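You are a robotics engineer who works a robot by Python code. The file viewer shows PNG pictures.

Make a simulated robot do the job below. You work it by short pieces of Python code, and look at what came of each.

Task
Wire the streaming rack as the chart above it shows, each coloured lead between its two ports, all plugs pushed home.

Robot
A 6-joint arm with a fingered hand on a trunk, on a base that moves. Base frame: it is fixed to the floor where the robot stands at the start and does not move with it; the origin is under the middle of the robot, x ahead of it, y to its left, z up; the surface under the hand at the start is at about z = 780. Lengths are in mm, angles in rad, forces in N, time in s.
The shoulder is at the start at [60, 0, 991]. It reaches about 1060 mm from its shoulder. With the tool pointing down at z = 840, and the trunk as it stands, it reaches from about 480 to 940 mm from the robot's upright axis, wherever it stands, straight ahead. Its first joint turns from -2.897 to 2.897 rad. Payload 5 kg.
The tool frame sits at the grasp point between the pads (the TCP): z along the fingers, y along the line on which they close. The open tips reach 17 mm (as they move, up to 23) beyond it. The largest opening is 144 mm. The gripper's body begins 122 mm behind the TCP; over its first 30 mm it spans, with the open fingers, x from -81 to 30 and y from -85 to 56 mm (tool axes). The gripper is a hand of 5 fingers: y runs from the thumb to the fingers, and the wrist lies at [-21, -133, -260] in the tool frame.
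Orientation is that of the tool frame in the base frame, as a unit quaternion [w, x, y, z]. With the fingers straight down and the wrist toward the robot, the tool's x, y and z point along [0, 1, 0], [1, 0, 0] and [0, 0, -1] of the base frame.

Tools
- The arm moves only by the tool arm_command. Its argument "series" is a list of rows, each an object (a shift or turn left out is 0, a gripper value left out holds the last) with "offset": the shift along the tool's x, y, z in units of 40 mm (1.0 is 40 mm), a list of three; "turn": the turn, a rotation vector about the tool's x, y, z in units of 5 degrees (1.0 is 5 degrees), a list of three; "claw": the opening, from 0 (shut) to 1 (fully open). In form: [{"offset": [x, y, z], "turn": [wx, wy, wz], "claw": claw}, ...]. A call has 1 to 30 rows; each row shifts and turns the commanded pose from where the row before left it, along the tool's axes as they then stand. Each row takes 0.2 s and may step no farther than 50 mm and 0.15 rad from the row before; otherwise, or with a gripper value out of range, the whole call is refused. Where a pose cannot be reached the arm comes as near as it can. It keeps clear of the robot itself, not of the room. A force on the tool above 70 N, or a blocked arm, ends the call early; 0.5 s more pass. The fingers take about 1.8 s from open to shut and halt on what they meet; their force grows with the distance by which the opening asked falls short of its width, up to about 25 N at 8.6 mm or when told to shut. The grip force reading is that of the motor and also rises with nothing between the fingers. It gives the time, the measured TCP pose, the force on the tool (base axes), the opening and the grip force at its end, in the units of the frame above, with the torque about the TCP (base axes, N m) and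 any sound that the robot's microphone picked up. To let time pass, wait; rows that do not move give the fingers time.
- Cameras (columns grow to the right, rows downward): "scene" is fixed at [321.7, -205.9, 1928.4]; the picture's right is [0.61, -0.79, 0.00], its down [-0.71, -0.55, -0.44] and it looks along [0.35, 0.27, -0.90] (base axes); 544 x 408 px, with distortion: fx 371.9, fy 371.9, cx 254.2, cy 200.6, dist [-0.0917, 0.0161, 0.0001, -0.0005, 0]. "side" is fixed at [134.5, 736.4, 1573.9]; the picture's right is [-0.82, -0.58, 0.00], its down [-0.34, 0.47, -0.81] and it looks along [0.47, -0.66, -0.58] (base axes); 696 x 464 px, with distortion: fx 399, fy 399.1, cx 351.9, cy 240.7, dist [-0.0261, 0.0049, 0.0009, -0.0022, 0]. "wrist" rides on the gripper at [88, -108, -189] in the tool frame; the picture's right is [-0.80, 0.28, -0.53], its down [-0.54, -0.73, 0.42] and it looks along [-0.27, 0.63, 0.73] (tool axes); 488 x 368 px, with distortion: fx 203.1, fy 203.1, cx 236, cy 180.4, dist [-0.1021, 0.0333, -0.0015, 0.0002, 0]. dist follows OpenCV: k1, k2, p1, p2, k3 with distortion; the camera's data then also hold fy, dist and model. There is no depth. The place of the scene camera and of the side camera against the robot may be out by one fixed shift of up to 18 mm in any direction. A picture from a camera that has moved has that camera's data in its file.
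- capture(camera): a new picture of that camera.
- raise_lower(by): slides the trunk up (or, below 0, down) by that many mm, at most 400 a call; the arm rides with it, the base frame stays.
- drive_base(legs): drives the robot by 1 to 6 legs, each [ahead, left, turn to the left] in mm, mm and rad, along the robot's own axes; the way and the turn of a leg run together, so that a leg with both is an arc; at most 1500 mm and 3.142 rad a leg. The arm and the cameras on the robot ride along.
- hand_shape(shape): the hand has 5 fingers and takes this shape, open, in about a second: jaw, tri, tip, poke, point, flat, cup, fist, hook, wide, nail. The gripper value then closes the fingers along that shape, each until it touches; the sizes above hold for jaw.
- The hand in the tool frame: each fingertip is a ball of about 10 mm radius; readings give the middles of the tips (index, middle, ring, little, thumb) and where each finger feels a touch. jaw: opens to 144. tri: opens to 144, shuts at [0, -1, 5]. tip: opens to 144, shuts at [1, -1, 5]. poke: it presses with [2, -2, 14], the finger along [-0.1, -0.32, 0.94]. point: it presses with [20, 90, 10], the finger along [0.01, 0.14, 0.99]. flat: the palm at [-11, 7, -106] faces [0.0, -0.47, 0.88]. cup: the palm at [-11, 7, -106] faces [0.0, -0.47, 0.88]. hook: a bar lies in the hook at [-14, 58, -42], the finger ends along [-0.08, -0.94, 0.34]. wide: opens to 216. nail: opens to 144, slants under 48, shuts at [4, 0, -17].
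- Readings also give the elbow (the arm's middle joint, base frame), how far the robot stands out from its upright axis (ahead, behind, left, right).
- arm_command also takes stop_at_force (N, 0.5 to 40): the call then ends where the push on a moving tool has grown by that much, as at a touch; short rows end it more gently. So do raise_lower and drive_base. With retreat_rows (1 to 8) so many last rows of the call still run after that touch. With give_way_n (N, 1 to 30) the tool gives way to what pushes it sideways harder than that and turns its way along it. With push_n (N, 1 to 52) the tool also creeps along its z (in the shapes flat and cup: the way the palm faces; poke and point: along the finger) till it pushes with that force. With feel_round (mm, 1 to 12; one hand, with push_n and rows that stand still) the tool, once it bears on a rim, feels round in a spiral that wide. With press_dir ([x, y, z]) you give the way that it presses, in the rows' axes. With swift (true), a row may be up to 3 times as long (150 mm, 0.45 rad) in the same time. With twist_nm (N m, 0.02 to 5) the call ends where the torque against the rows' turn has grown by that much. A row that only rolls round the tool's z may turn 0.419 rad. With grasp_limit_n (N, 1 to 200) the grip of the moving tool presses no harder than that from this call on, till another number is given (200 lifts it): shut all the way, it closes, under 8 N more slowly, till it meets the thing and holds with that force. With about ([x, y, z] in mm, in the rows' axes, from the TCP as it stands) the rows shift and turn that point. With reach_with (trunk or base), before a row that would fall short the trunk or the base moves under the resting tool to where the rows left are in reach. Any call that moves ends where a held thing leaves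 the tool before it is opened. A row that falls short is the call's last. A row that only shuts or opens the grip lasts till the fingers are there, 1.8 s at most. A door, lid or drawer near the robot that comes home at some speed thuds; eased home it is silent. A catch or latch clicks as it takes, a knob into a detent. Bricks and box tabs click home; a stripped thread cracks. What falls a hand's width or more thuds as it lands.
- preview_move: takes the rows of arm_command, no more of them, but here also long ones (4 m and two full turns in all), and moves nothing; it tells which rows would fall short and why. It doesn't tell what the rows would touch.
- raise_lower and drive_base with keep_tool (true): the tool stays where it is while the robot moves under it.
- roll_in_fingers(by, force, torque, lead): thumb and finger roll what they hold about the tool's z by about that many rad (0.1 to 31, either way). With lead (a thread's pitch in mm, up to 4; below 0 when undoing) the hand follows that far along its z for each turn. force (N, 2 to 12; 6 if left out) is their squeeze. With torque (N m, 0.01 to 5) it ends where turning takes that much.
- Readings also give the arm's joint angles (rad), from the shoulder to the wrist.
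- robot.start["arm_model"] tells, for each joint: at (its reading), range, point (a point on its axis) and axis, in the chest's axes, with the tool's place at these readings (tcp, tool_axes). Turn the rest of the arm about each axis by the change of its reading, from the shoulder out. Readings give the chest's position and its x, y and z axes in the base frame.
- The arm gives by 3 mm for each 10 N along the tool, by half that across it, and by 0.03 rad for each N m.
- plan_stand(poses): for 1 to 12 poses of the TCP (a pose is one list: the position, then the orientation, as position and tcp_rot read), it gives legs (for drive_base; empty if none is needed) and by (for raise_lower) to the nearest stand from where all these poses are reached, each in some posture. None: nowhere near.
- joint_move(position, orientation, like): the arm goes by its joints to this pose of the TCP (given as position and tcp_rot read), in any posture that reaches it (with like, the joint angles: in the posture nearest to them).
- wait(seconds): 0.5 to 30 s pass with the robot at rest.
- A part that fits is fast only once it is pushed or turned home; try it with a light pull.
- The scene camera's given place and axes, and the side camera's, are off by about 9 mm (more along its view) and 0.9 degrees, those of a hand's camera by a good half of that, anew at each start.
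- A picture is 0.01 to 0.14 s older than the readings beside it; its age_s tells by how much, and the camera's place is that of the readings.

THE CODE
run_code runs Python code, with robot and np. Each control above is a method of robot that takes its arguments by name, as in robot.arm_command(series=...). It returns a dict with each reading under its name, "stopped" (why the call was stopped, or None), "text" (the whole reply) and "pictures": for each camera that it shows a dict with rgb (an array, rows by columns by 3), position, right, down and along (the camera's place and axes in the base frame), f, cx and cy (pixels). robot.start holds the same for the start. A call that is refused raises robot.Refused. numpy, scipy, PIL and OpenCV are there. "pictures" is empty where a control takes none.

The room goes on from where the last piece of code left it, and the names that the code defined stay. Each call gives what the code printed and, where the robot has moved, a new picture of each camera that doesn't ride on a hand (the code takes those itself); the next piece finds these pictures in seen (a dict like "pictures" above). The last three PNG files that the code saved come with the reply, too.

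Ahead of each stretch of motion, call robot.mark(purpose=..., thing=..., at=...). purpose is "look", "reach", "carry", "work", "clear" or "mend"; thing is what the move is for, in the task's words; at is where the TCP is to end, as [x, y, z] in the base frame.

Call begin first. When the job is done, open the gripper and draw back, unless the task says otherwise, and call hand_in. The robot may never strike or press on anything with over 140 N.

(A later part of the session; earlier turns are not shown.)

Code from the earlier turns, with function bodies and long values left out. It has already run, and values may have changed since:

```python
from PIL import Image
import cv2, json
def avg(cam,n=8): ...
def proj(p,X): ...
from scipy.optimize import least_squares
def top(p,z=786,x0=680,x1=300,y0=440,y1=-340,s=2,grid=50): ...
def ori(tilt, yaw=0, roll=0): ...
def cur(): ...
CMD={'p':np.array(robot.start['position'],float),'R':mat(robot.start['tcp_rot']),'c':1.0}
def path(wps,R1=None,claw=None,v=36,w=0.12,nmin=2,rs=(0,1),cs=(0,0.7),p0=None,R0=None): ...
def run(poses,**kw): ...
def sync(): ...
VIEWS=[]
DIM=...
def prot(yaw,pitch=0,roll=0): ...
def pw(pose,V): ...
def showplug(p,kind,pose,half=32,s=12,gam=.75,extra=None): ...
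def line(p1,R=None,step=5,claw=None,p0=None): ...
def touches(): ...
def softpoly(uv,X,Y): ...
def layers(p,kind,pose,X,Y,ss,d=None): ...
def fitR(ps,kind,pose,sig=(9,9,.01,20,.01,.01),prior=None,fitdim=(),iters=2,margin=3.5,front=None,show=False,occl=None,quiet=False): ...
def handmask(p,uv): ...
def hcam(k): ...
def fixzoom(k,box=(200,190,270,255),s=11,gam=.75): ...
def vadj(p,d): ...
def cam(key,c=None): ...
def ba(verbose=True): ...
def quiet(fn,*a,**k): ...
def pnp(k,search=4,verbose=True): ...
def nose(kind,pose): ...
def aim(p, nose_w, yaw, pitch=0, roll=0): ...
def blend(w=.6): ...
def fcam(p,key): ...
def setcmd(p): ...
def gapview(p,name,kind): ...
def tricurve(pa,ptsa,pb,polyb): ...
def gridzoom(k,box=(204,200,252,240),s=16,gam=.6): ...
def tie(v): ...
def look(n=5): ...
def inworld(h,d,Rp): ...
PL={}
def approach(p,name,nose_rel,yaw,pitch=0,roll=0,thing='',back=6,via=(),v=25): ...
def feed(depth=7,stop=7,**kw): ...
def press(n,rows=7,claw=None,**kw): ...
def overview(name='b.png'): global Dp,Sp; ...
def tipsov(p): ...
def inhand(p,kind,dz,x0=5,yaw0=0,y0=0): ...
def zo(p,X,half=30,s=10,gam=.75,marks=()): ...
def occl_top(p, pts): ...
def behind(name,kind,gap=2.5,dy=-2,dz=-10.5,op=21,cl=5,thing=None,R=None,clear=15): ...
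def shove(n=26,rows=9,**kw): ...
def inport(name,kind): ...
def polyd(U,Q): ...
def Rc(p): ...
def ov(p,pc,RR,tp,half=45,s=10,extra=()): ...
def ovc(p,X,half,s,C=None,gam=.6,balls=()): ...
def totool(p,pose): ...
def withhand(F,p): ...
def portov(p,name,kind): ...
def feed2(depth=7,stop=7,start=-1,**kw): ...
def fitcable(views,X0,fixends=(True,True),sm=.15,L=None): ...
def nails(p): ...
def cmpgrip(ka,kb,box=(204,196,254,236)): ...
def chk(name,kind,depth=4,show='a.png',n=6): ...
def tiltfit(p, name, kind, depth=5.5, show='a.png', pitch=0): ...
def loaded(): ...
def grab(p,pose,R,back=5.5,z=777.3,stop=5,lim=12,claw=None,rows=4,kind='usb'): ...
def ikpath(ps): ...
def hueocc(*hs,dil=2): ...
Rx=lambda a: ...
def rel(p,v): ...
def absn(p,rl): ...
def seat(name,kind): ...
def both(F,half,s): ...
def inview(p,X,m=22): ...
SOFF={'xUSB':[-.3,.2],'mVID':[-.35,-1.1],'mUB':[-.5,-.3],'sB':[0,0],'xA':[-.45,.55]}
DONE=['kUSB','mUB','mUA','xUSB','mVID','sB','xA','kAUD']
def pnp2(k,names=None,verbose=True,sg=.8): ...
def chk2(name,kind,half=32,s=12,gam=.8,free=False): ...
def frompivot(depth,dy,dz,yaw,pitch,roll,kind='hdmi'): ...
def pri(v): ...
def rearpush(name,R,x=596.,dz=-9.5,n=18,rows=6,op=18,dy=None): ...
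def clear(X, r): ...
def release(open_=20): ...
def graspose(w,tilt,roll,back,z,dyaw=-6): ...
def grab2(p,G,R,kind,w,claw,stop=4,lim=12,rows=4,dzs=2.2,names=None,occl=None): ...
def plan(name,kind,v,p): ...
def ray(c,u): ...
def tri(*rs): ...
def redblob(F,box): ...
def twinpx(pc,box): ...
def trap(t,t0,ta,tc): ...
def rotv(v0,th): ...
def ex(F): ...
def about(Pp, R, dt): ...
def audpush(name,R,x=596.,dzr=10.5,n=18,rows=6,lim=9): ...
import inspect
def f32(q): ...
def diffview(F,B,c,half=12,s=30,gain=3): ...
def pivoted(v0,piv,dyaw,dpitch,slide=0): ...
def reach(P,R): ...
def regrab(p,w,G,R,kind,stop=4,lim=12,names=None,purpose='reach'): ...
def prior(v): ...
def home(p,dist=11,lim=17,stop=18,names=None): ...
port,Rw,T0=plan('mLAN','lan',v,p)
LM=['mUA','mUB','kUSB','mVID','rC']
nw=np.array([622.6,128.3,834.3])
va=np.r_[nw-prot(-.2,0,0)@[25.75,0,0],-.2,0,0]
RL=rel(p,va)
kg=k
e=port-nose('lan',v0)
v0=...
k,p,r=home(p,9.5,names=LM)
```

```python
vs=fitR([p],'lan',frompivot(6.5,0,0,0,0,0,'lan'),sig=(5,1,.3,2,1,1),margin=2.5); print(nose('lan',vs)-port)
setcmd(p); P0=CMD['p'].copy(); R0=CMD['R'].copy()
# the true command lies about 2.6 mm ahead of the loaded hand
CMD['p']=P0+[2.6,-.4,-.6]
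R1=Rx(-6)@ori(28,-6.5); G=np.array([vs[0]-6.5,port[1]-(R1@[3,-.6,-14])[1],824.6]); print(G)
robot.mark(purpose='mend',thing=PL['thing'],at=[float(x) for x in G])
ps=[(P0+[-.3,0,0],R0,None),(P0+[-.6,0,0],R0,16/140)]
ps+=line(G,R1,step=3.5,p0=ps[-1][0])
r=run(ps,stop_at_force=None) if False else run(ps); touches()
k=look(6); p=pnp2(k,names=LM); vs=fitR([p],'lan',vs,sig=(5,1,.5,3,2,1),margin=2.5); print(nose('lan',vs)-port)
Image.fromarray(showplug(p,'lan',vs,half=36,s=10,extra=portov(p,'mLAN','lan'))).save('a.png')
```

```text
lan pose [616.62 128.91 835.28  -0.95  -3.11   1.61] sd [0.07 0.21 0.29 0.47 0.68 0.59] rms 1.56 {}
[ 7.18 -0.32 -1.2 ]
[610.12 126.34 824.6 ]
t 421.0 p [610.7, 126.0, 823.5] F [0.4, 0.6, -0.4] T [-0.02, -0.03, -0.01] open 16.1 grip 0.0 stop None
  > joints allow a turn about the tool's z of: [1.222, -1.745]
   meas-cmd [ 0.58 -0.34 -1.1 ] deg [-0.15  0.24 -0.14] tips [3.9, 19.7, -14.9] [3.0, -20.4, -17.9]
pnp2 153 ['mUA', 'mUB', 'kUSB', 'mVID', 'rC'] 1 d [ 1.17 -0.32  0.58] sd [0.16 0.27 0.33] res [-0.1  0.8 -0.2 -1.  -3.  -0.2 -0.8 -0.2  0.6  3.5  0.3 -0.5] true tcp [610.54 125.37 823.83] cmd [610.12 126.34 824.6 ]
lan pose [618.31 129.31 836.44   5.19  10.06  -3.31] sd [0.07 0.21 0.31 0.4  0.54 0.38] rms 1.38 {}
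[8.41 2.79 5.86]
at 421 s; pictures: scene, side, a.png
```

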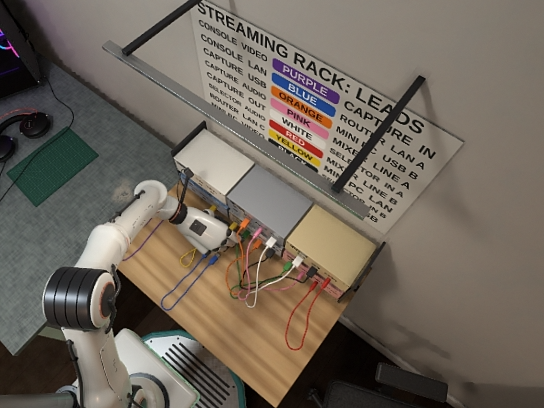

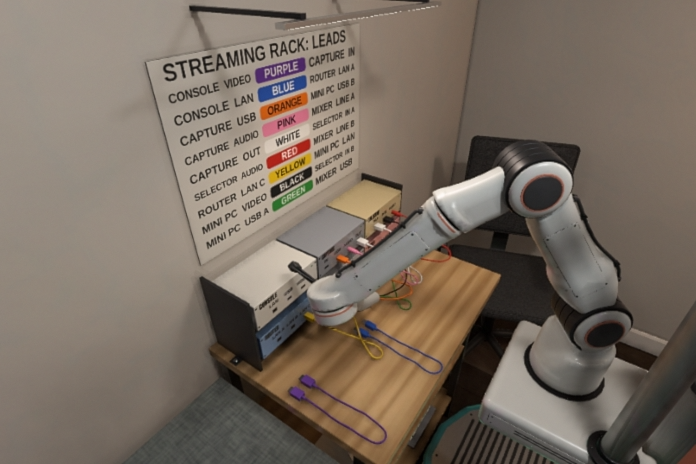

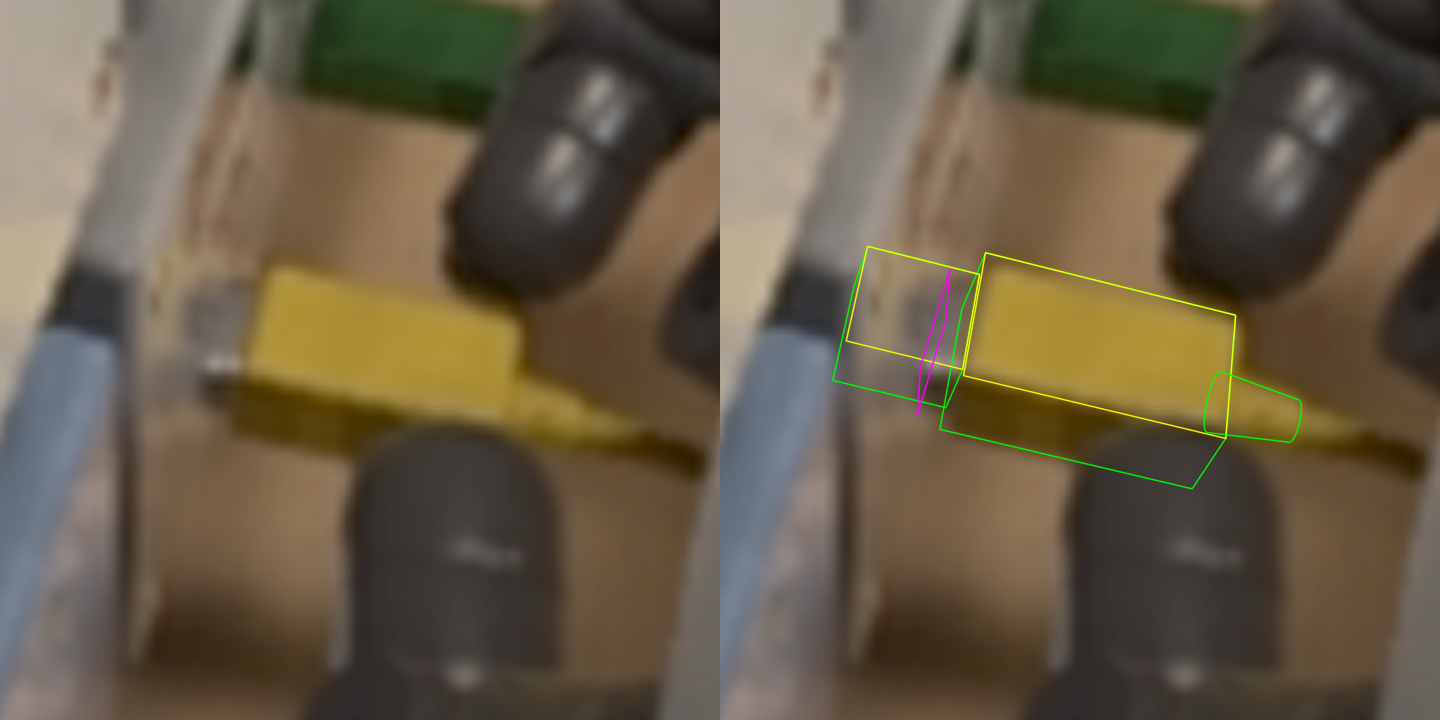

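```python
def pr(v):
    n=nose('lan',v)-port; return [n[1]/.3,n[2]/.4]
vs=fitR([p],'lan',frompivot(8,0,0,-1,3,0,'lan'),sig=(5,3,3,4,5,1),prior=pr,margin=2.5); print(nose('lan',vs)-port,'rear',pw(vs,np.array([[-13.75,0,0]])))
Image.fromarray(showplug(p,'lan',vs,half=36,s=10,extra=portov(p,'mLAN','lan'))).save('a.png')
```

```text
lan pose [618.38 128.44 835.09   4.63   9.27  -2.81] sd [0.07 0.22 0.33 0.41 0.54 0.39] rms 1.38 {}
[8.56 1.68 4.16] rear [[604.85 127.35 832.87]]
at 421 s; pictures: a.png
```

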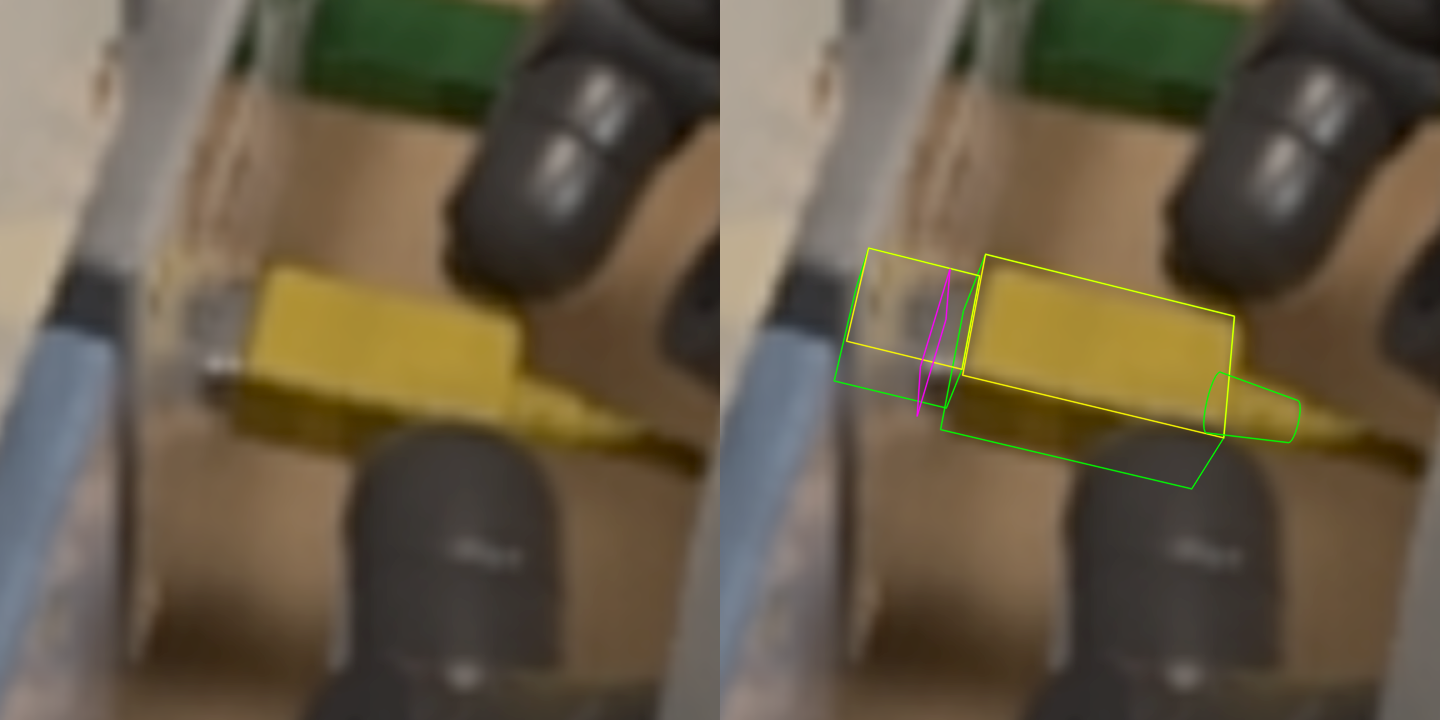

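```python
setcmd(p); R1=Rx(-6)@ori(28,-6.5)
G=np.array([595.5,port[1]-(R1@[3,-.6,-7])[1],824.8]); print(G)
robot.mark(purpose='work',thing=PL['thing'],at=[float(a) for a in G+[6,0,0]])
r=run(path([G],R1,v=9)+[(G,R1,10/140),(G,R1,4.5/140)]); touches()
r=shove(17,6)
k=look(6); p=pnp2(k,names=LM,sg=1.); cmpgrip(kg,k,box=(200,190,260,236))
```

```text
[595.5  127.35 824.8 ]
t 423.5 p [595.8, 129.1, 823.9] F [0.5, -0.4, 0.1] T [-0.02, 0.01, 0.01] open 4.6 grip 0.1 stop None
  > mean force: [-0.02, -0.31, 0.1]
  > joints allow a turn about the tool's z of: [1.222, -1.745]
   meas-cmd [ 0.3   1.75 -0.9 ] deg [-0.03 -0.13 -0.2 ] tips [5.4, 12.4, -15.9] [3.2, -11.6, -18.4]
t 425.2 p [602.8, 128.4, 824.9] F [-15.8, 2.8, 0.8] T [-0.05, -0.16, 0.13] open 5.1 grip 0.1 stop None
  > mean force: [-9.71, 1.47, 1.11]
  > touch: [-, -, -, -, [7.7, -6.9, -7.3]]
  > joints allow a turn about the tool's z of: [1.222, -1.745]
  > heard: snap
   meas-cmd [7.3  1.05 0.1 ] deg [-0.14 -0.13 -0.23] tips [4.4, 13.3, -14.9] [1.1, -12.8, -17.9]
touch world [None, None, None, None, [606.9, 135.9, 834.2]]
pnp2 154 ['mUA', 'mUB', 'kUSB', 'mVID', 'rC'] 5 d [-0.18 -0.6   1.01] sd [0.13 0.19 0.14] res [-0.2  0.3 -0.  -1.7 -2.9 -1.3 -0.  -0.9  1.1  3.6 -0.3 -0.2  0.5  0.2 -1.2 -0.   0.5 -1.1  0.3  1. ] true tcp [603.09 127.86 824.99] cmd [595.5  127.35 824.8 ]
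at 425 s; pictures: scene, side, c.png
```

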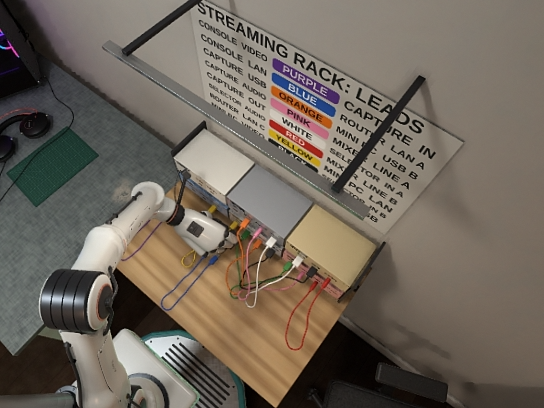

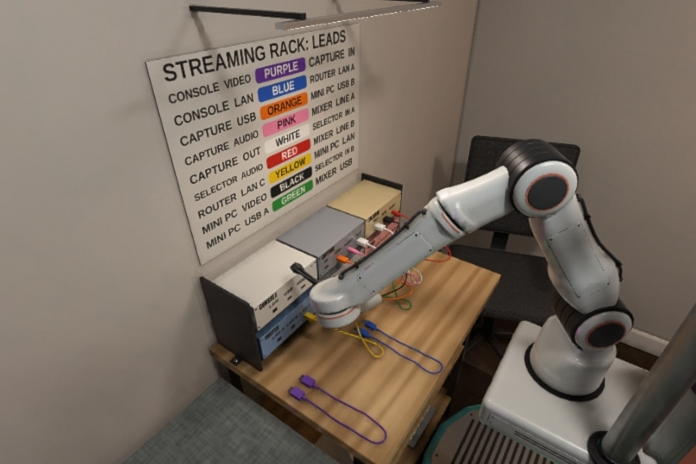

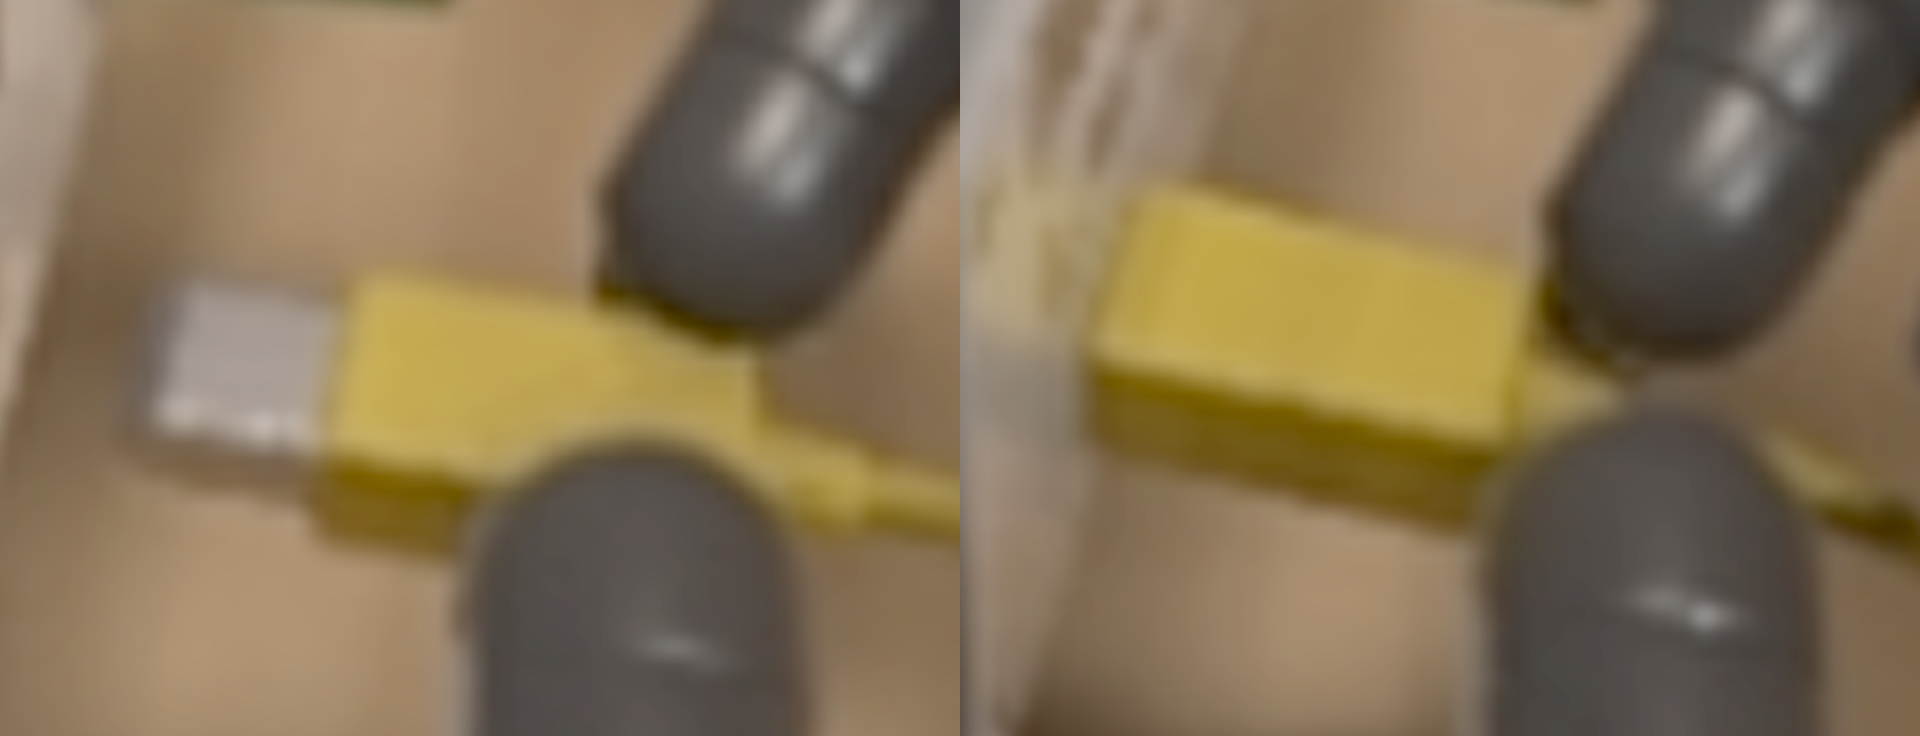

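```python
DONE.append('mLAN'); SOFF['mLAN']=[-.4,0]
Sp=fcam(avg('scene',8),'S'); Dp=fcam(avg('side',8),'D')
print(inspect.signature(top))
a=top(Sp,z=786,x0=660,x1=300); b=top(Dp,z=786,x0=680,x1=320)
Image.fromarray(np.hstack([a[:,:1000],b[:,:1000]])).resize((1800,648)).save('b.png')
Image.fromarray(cv2.resize(p['rgb'],None,fx=2.5,fy=2.5,interpolation=cv2.INTER_CUBIC)).save('c.png')
```

```text
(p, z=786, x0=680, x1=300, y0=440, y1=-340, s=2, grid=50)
at 425 s; pictures: b.png, c.png
```

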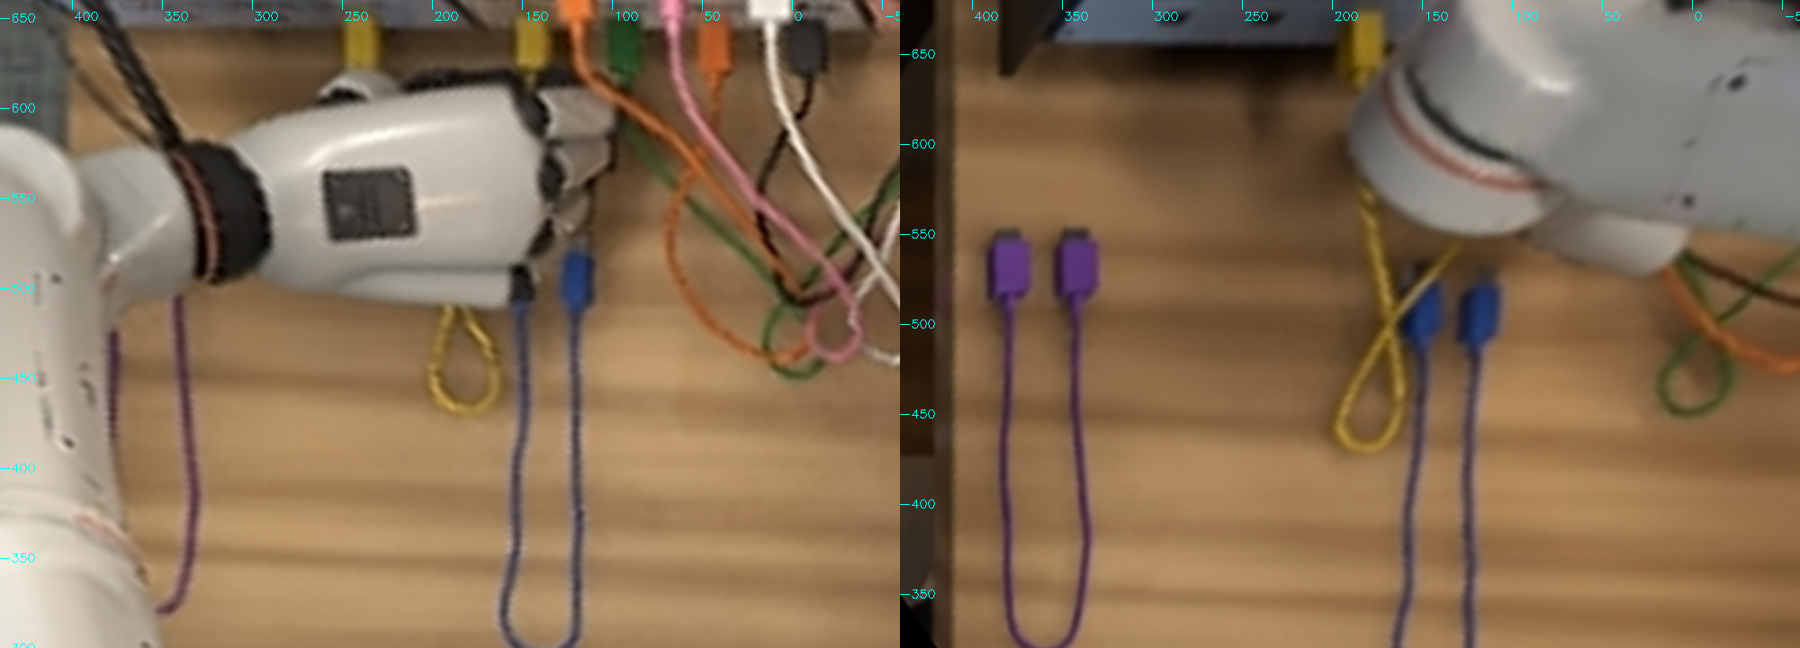

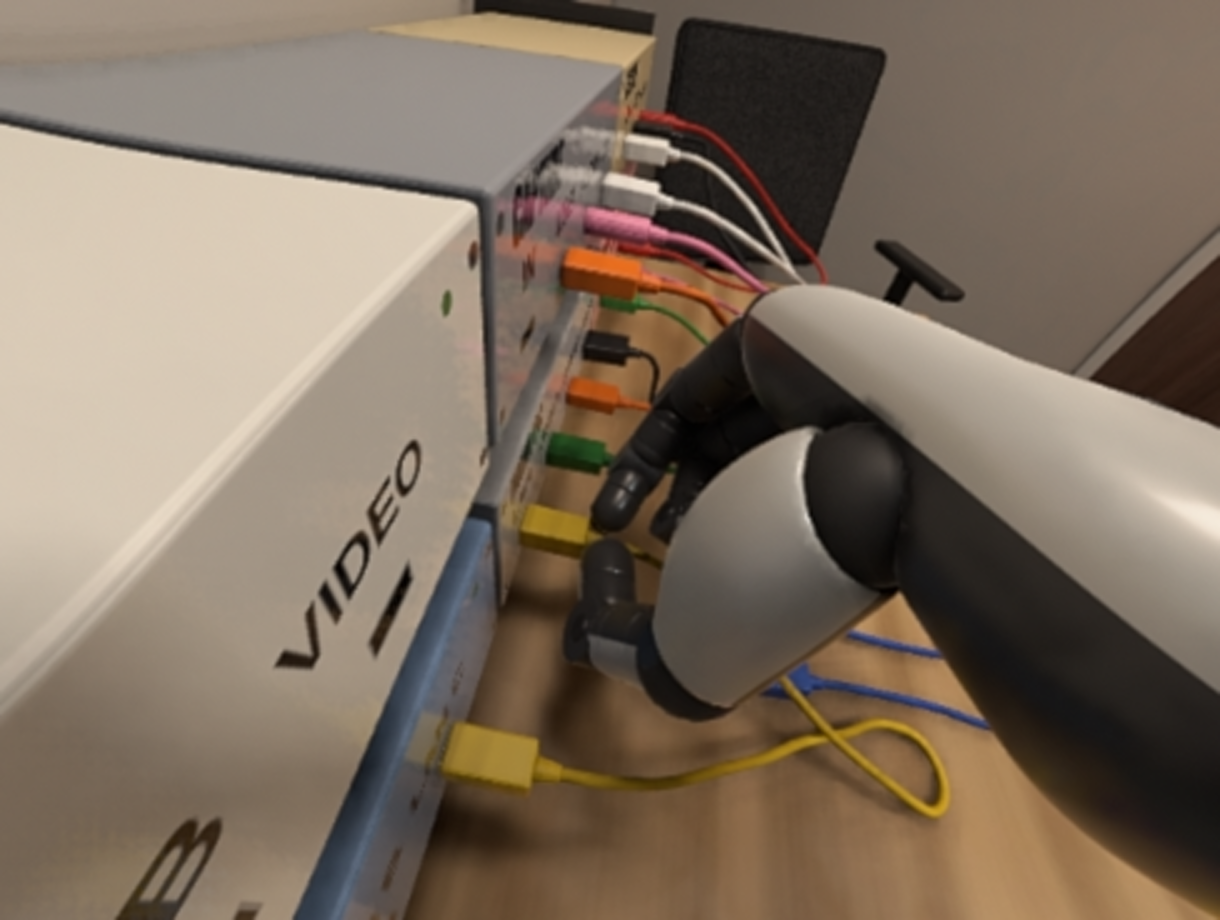

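```python
ims=[]
for z in (790,800,810):
    ims.append(np.vstack([top(q,z=z,x0=570,x1=420,y0=230,y1=90,s=4,grid=10) for q in (p,Dp)]))
Image.fromarray(np.hstack(ims)).save('b.png')
wb1=fitR([Dp],'lan',[507,152,787,0,0,0]); wb2=fitR([Sp],'lan',[505,119,787,0,0,0])
```

```text
lan pose [506.76 151.65 787.    -0.74   0.    -0.  ] sd [0.11 0.09 0.01 0.32 0.01 0.01] rms 2.60 {}
lan pose [503.69 118.71 787.    -3.37   0.    -0.  ] sd [0.15 0.11 0.01 0.43 0.01 0.01] rms 1.37 {}
at 425 s; pictures: b.png
```

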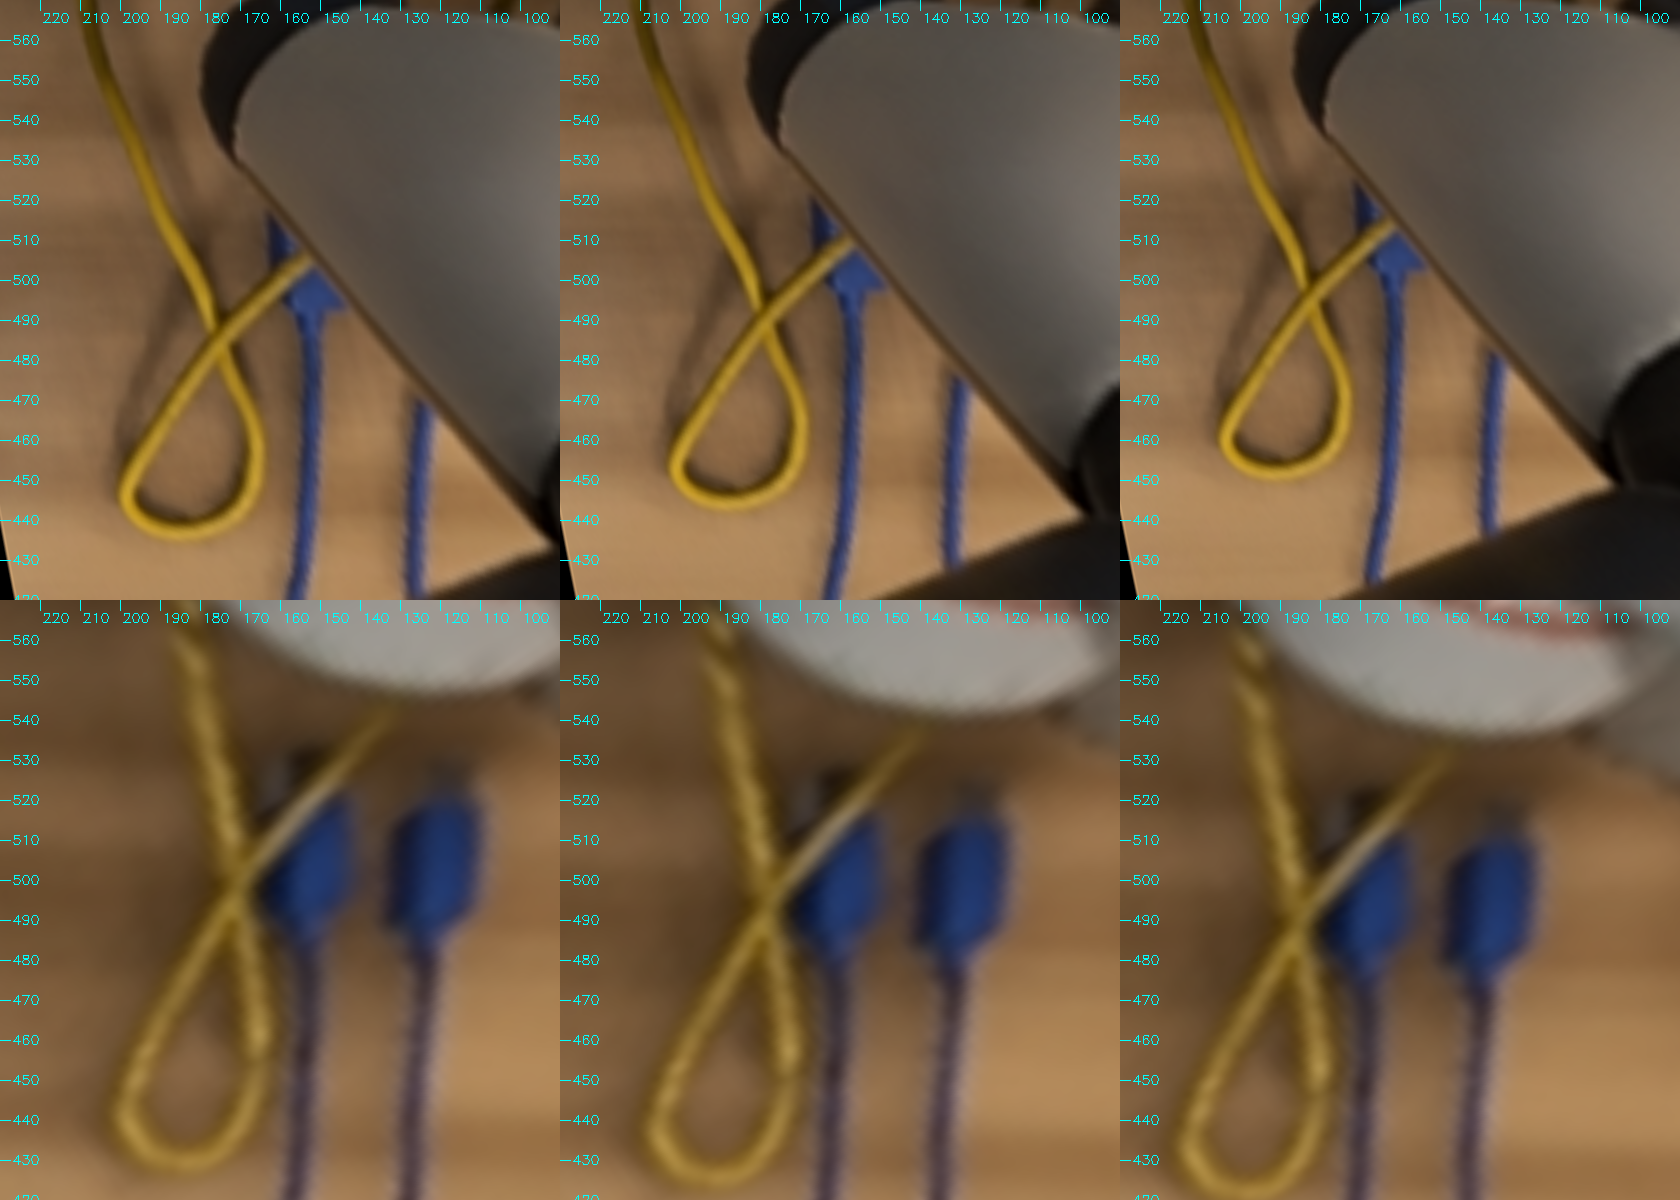

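```python
w=np.array([506.6,151.8,787,-.5,0,0]); G,R=graspose(w,28,-5,6,779.5,dyaw=-27); print(G)
ps=release(18); Q=ps[-1][0]; R0=ps[-1][1]
ps1=path([Q+[-8,2,14],[545,140,848],G+[-6,-3,44]],R,v=26,p0=Q,R0=R0,rs=(.15,.95))
print(len(ps1),min(clear(a+b@[88,-108,-189],22) for a,b,c in ps1),min(clear(a+b@[-21,-133,-260],60) for a,b,c in ps1))
ikpath(ps+ps1)
robot.mark(purpose='clear',thing=PL['thing'],at=[float(x) for x in ps1[1][0]])
r=run(ps+ps1[:2],grasp_limit_n=12)
PL['thing']='blue lead, first plug'
robot.mark(purpose='reach',thing=PL['thing'],at=[float(x) for x in G])
r=run(ps1[2:]); touches()
LM=['mUA','mUB','kUSB','mVID','rC','mLAN']
k=look(8); p=pnp2(k,names=LM)
Image.fromarray(showplug(p,'lan',w,half=36,s=10)).save('a.png')
Image.fromarray(cv2.resize(p['rgb'],None,fx=2.5,fy=2.5,interpolation=cv2.INTER_CUBIC)).save('c.png')
```

```text
[500.59 150.37 779.5 ]
6 47.30056147747845 119.3143662750667
max err 2.129612519008332e-12
t 426.8 p [570.4, 134.1, 845.4] F [-0.4, -0.4, -0.5] T [-0.03, 0.02, 0.03] open 19.3 grip 0.1 stop None
  > joints allow a turn about the tool's z of: [1.047, -2.094]
   meas-cmd [ 1.13 -0.47 -1.04] deg [ 0.28 -0.17  0.26] tips [4.1, 18.5, -16.2] [2.9, -21.3, -17.5]
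t 428.1 p [494.3, 147.7, 823.5] F [-0.2, -0.6, -0.3] T [0.01, -0.04, 0.03] open 19.3 grip 0.1 stop None
  > joints allow a turn about the tool's z of: [0.524, -1.745]
   meas-cmd [-0.29  0.33  0.  ] deg [-0.06 -0.27  0.27] tips [4.1, 18.5, -16.2] [2.9, -21.3, -17.5]
pnp2 155 ['mUA', 'mUB', 'mVID', 'rC', 'mLAN'] 8 d [ 0.1  -0.06  0.57] sd [0.18 0.22 0.22] res [ 0.2  0.9 -0.8 -1.  -0.2 -0.4 -0.2  2.2  0.1  1.2  1.2 -1.  -1.   0.7 -0.7 -0.2  0.2  0.2 -0.4 -0.2  0.5 -1.1 -0.3  0.1  0.4 -0.3] true tcp [494.71 146.83 823.53] cmd [494.59 147.37 823.5 ]
at 428 s; pictures: scene, side, a.png, c.png
```

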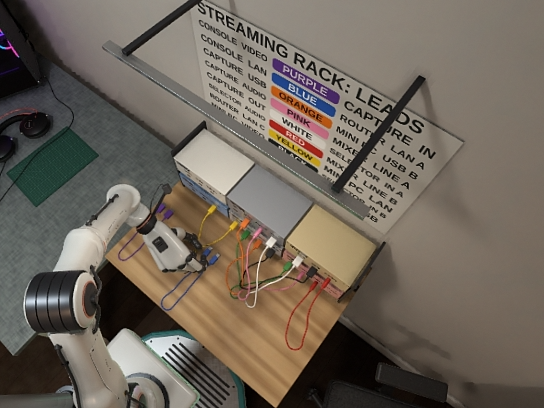

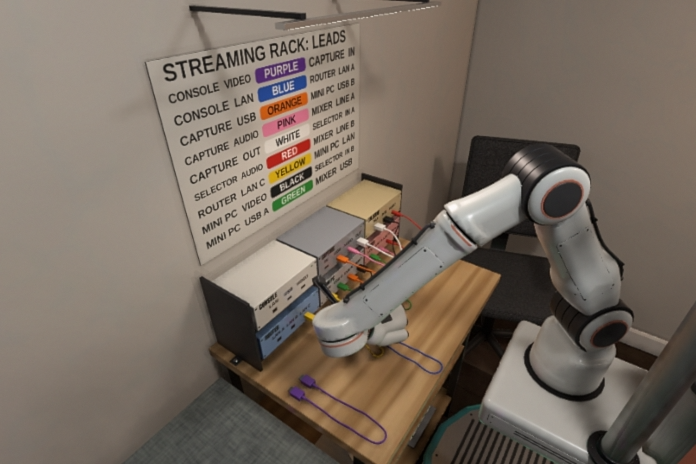

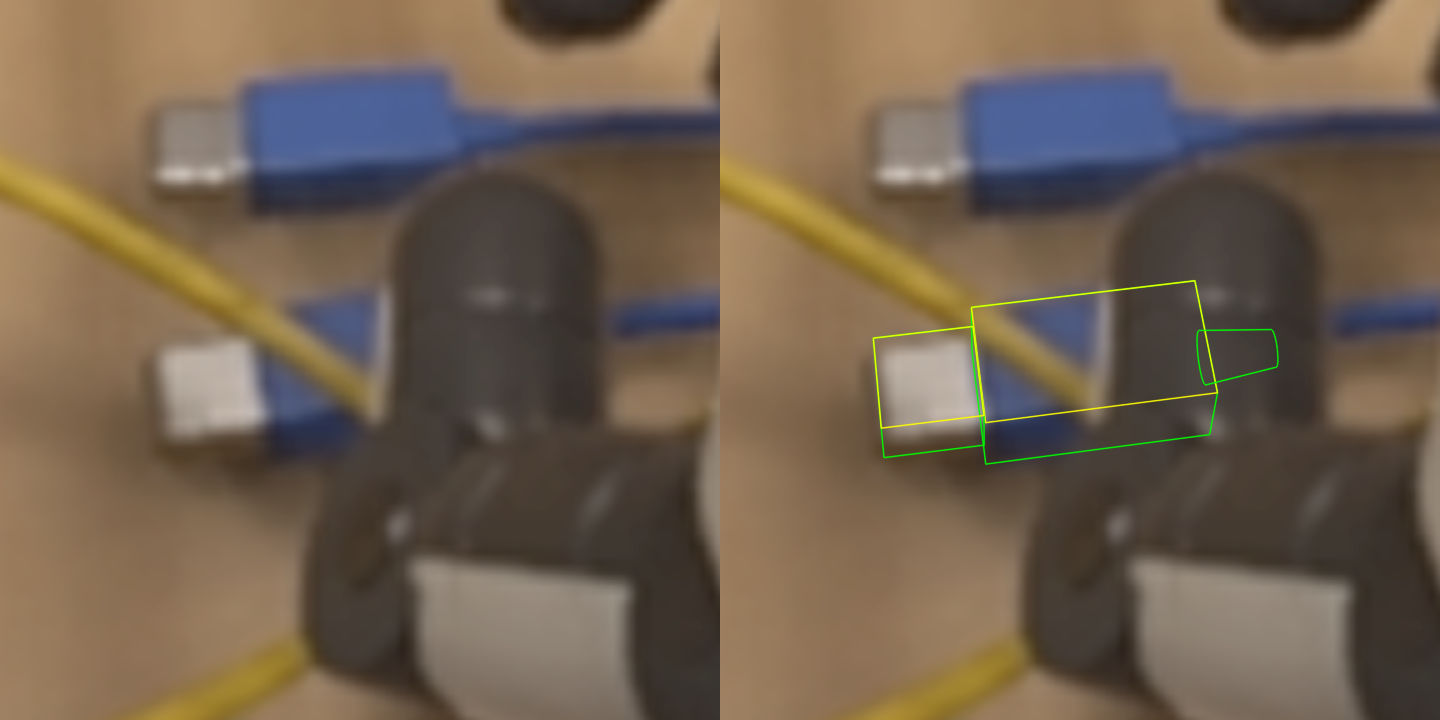

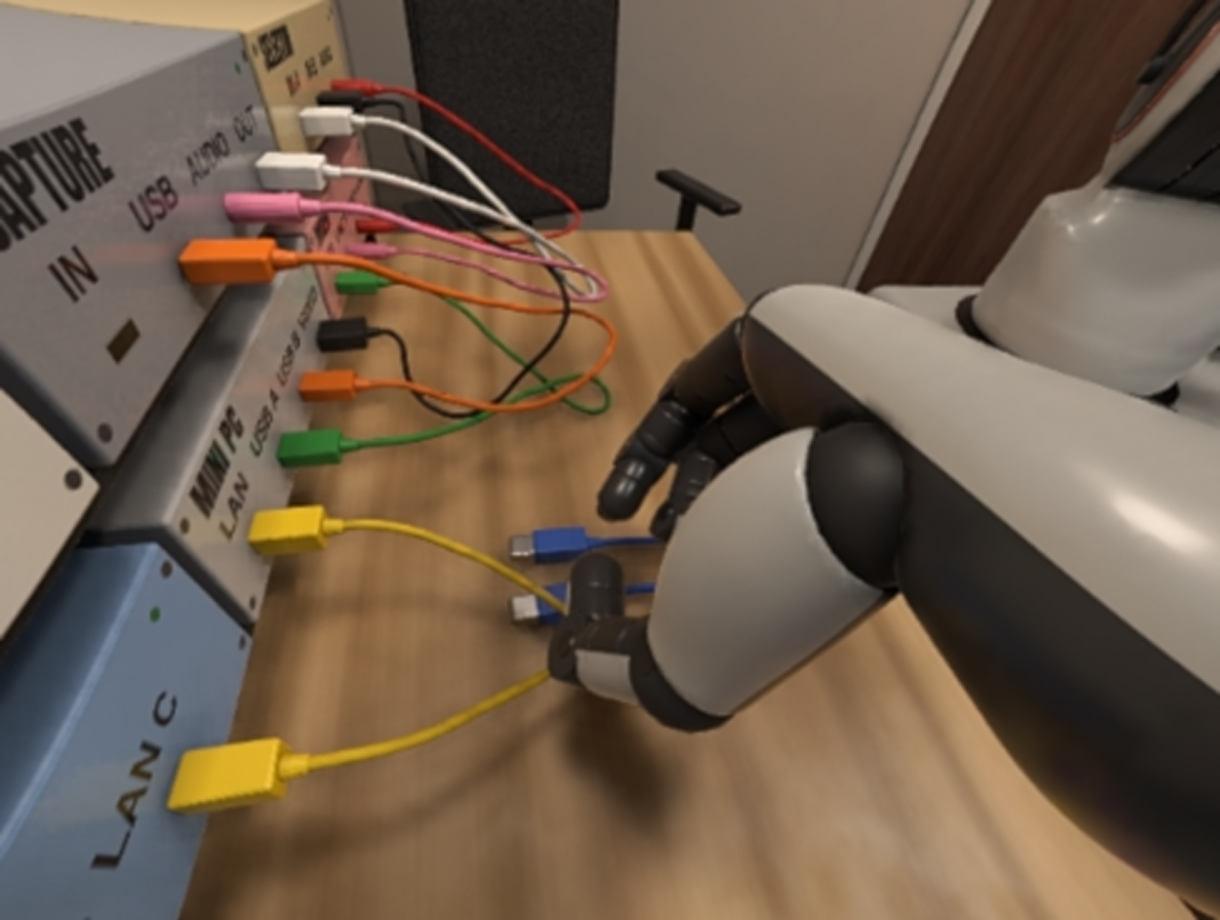

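```python
def yocc(p,uv):
    I=f32(p); a=cv2.GaussianBlur(I,(0,0),.5); m=((a[...,2]/(a[...,0]+1)<.42)&(a[...,1]/(a[...,0]+1)>.72)&(a[...,0]>70)).astype(np.uint8); m=cv2.dilate(m,np.ones((3,3),np.uint8))
    u=np.clip(np.round(uv).astype(int),0,[I.shape[1]-1,I.shape[0]-1]); return m[u[:,1],u[:,0]]>0
D1=dict(DIM['lan'])
for h in (11.3,13):
    DIM['lan']=dict(D1,h=h)
    wb2=fitR([p],'lan',[504,119,793.3-h/2,0,0,0],fitdim=('w','h','L'))
DIM['lan']=D1
wb2=fitR([p],'lan',[504,119,787.5,0,0,0])
wb1=fitR([p],'lan',[506.2,152.3,787.5,2,0,0],occl=yocc)
Image.fromarray(np.vstack([showplug(p,'lan',wb2,half=30,s=11),showplug(p,'lan',wb1,half=30,s=11)])).save('a.png')
```

```text
lan pose [504.16 119.31 787.65  -0.79   0.    -0.  ] sd [0.05 0.03 0.01 0.13 0.01 0.01] rms 1.06 {'w': 15.1, 'h': 9.5, 'L': 27.3}
lan pose [504.06 118.76 786.8   -0.78   0.    -0.  ] sd [0.05 0.03 0.01 0.13 0.01 0.01] rms 1.06 {'w': 15.2, 'h': 9.4, 'L': 27.4}
lan pose [504.13 119.46 787.5   -1.85   0.    -0.  ] sd [0.04 0.03 0.01 0.15 0.01 0.01] rms 1.12 {}
lan pose [506.31 151.3  787.5    5.94   0.    -0.  ] sd [0.05 0.08 0.01 0.3  0.01 0.01] rms 1.12 {}
at 428 s; pictures: a.png
```

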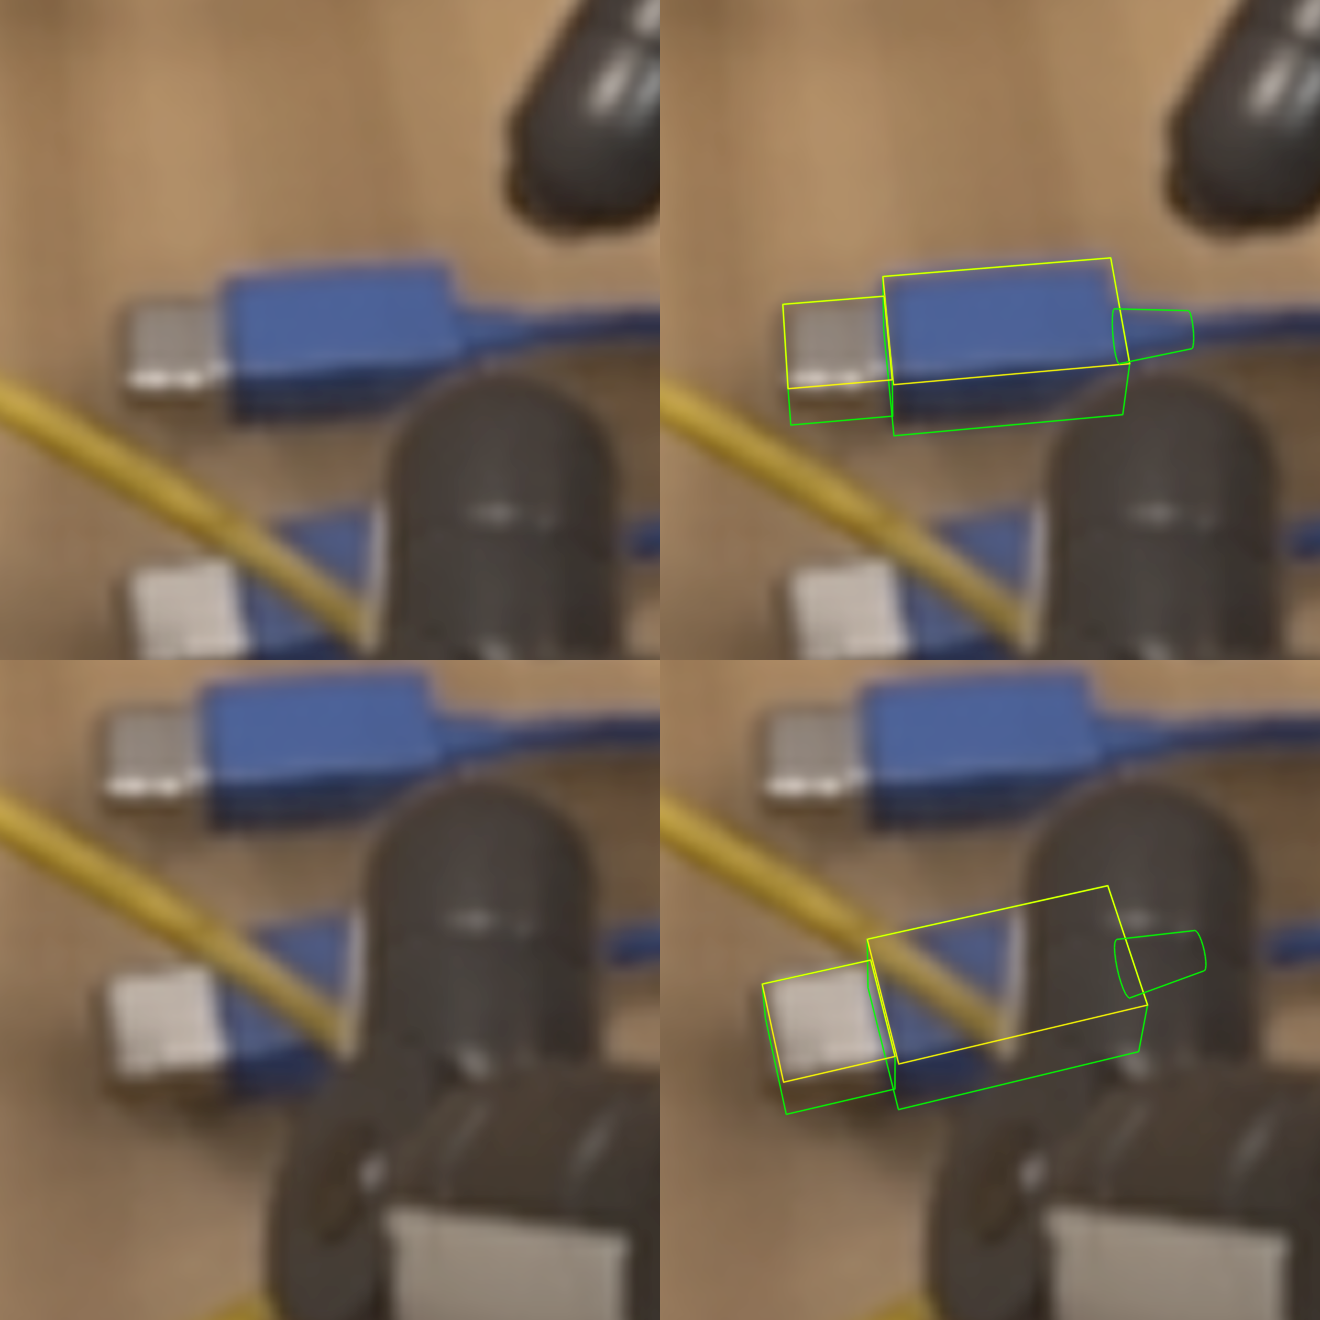

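```python
w=np.array([506.3,151.8,787.5,3,0,0]); G,R=graspose(w,28,-5,6,780,dyaw=-28); print(G)
setcmd(p); robot.mark(purpose='reach',thing=PL['thing'],at=[float(x) for x in G])
a1=G+[-4.5,-2.5,24]; a2=G+[-2,-1,12]
r=run(line(a1,R,step=5)+line(a2,R,step=4.5,p0=a1)+line(G,R,step=2.7,p0=a2),stop_at_force=4); touches()
if r['stopped']: sync()
k=look(8); p=pnp2(k,names=LM)
Image.fromarray(showplug(p,'lan',w,half=36,s=10)).save('a.png')
Image.fromarray(cv2.resize(p['rgb'],None,fx=2.5,fy=2.5,interpolation=cv2.INTER_CUBIC)).save('c.png')
```

```text
[500.39 150.   780.  ]
t 431.0 p [500.8, 151.0, 780.9] F [1.5, -0.1, 3.7] T [0.09, -0.03, -0.02] open 17.5 grip 0.1 stop None
  > joints allow a turn about the tool's z of: [0.349, -1.745]
   meas-cmd [0.41 1.   0.9 ] deg [ 0.05 -0.   -0.16] tips [4.1, 18.5, -16.2] [3.7, -20.3, -17.7]
pnp2 156 ['mUA', 'mUB', 'mVID', 'rC', 'mLAN'] 5 d [0.53 0.36 0.42] sd [0.18 0.25 0.17] res [-0.1  1.  -1.1 -0.8  0.3 -0.5  0.   2.  -0.3 -0.1 -1.6  0.5  0.5 -0.   0.8 -1.3  0.1 -0.1  0.1 -0.3] true tcp [500.97 150.67 780.48] cmd [500.39 150.   780.  ]
at 431 s; pictures: scene, side, a.png, c.png
```

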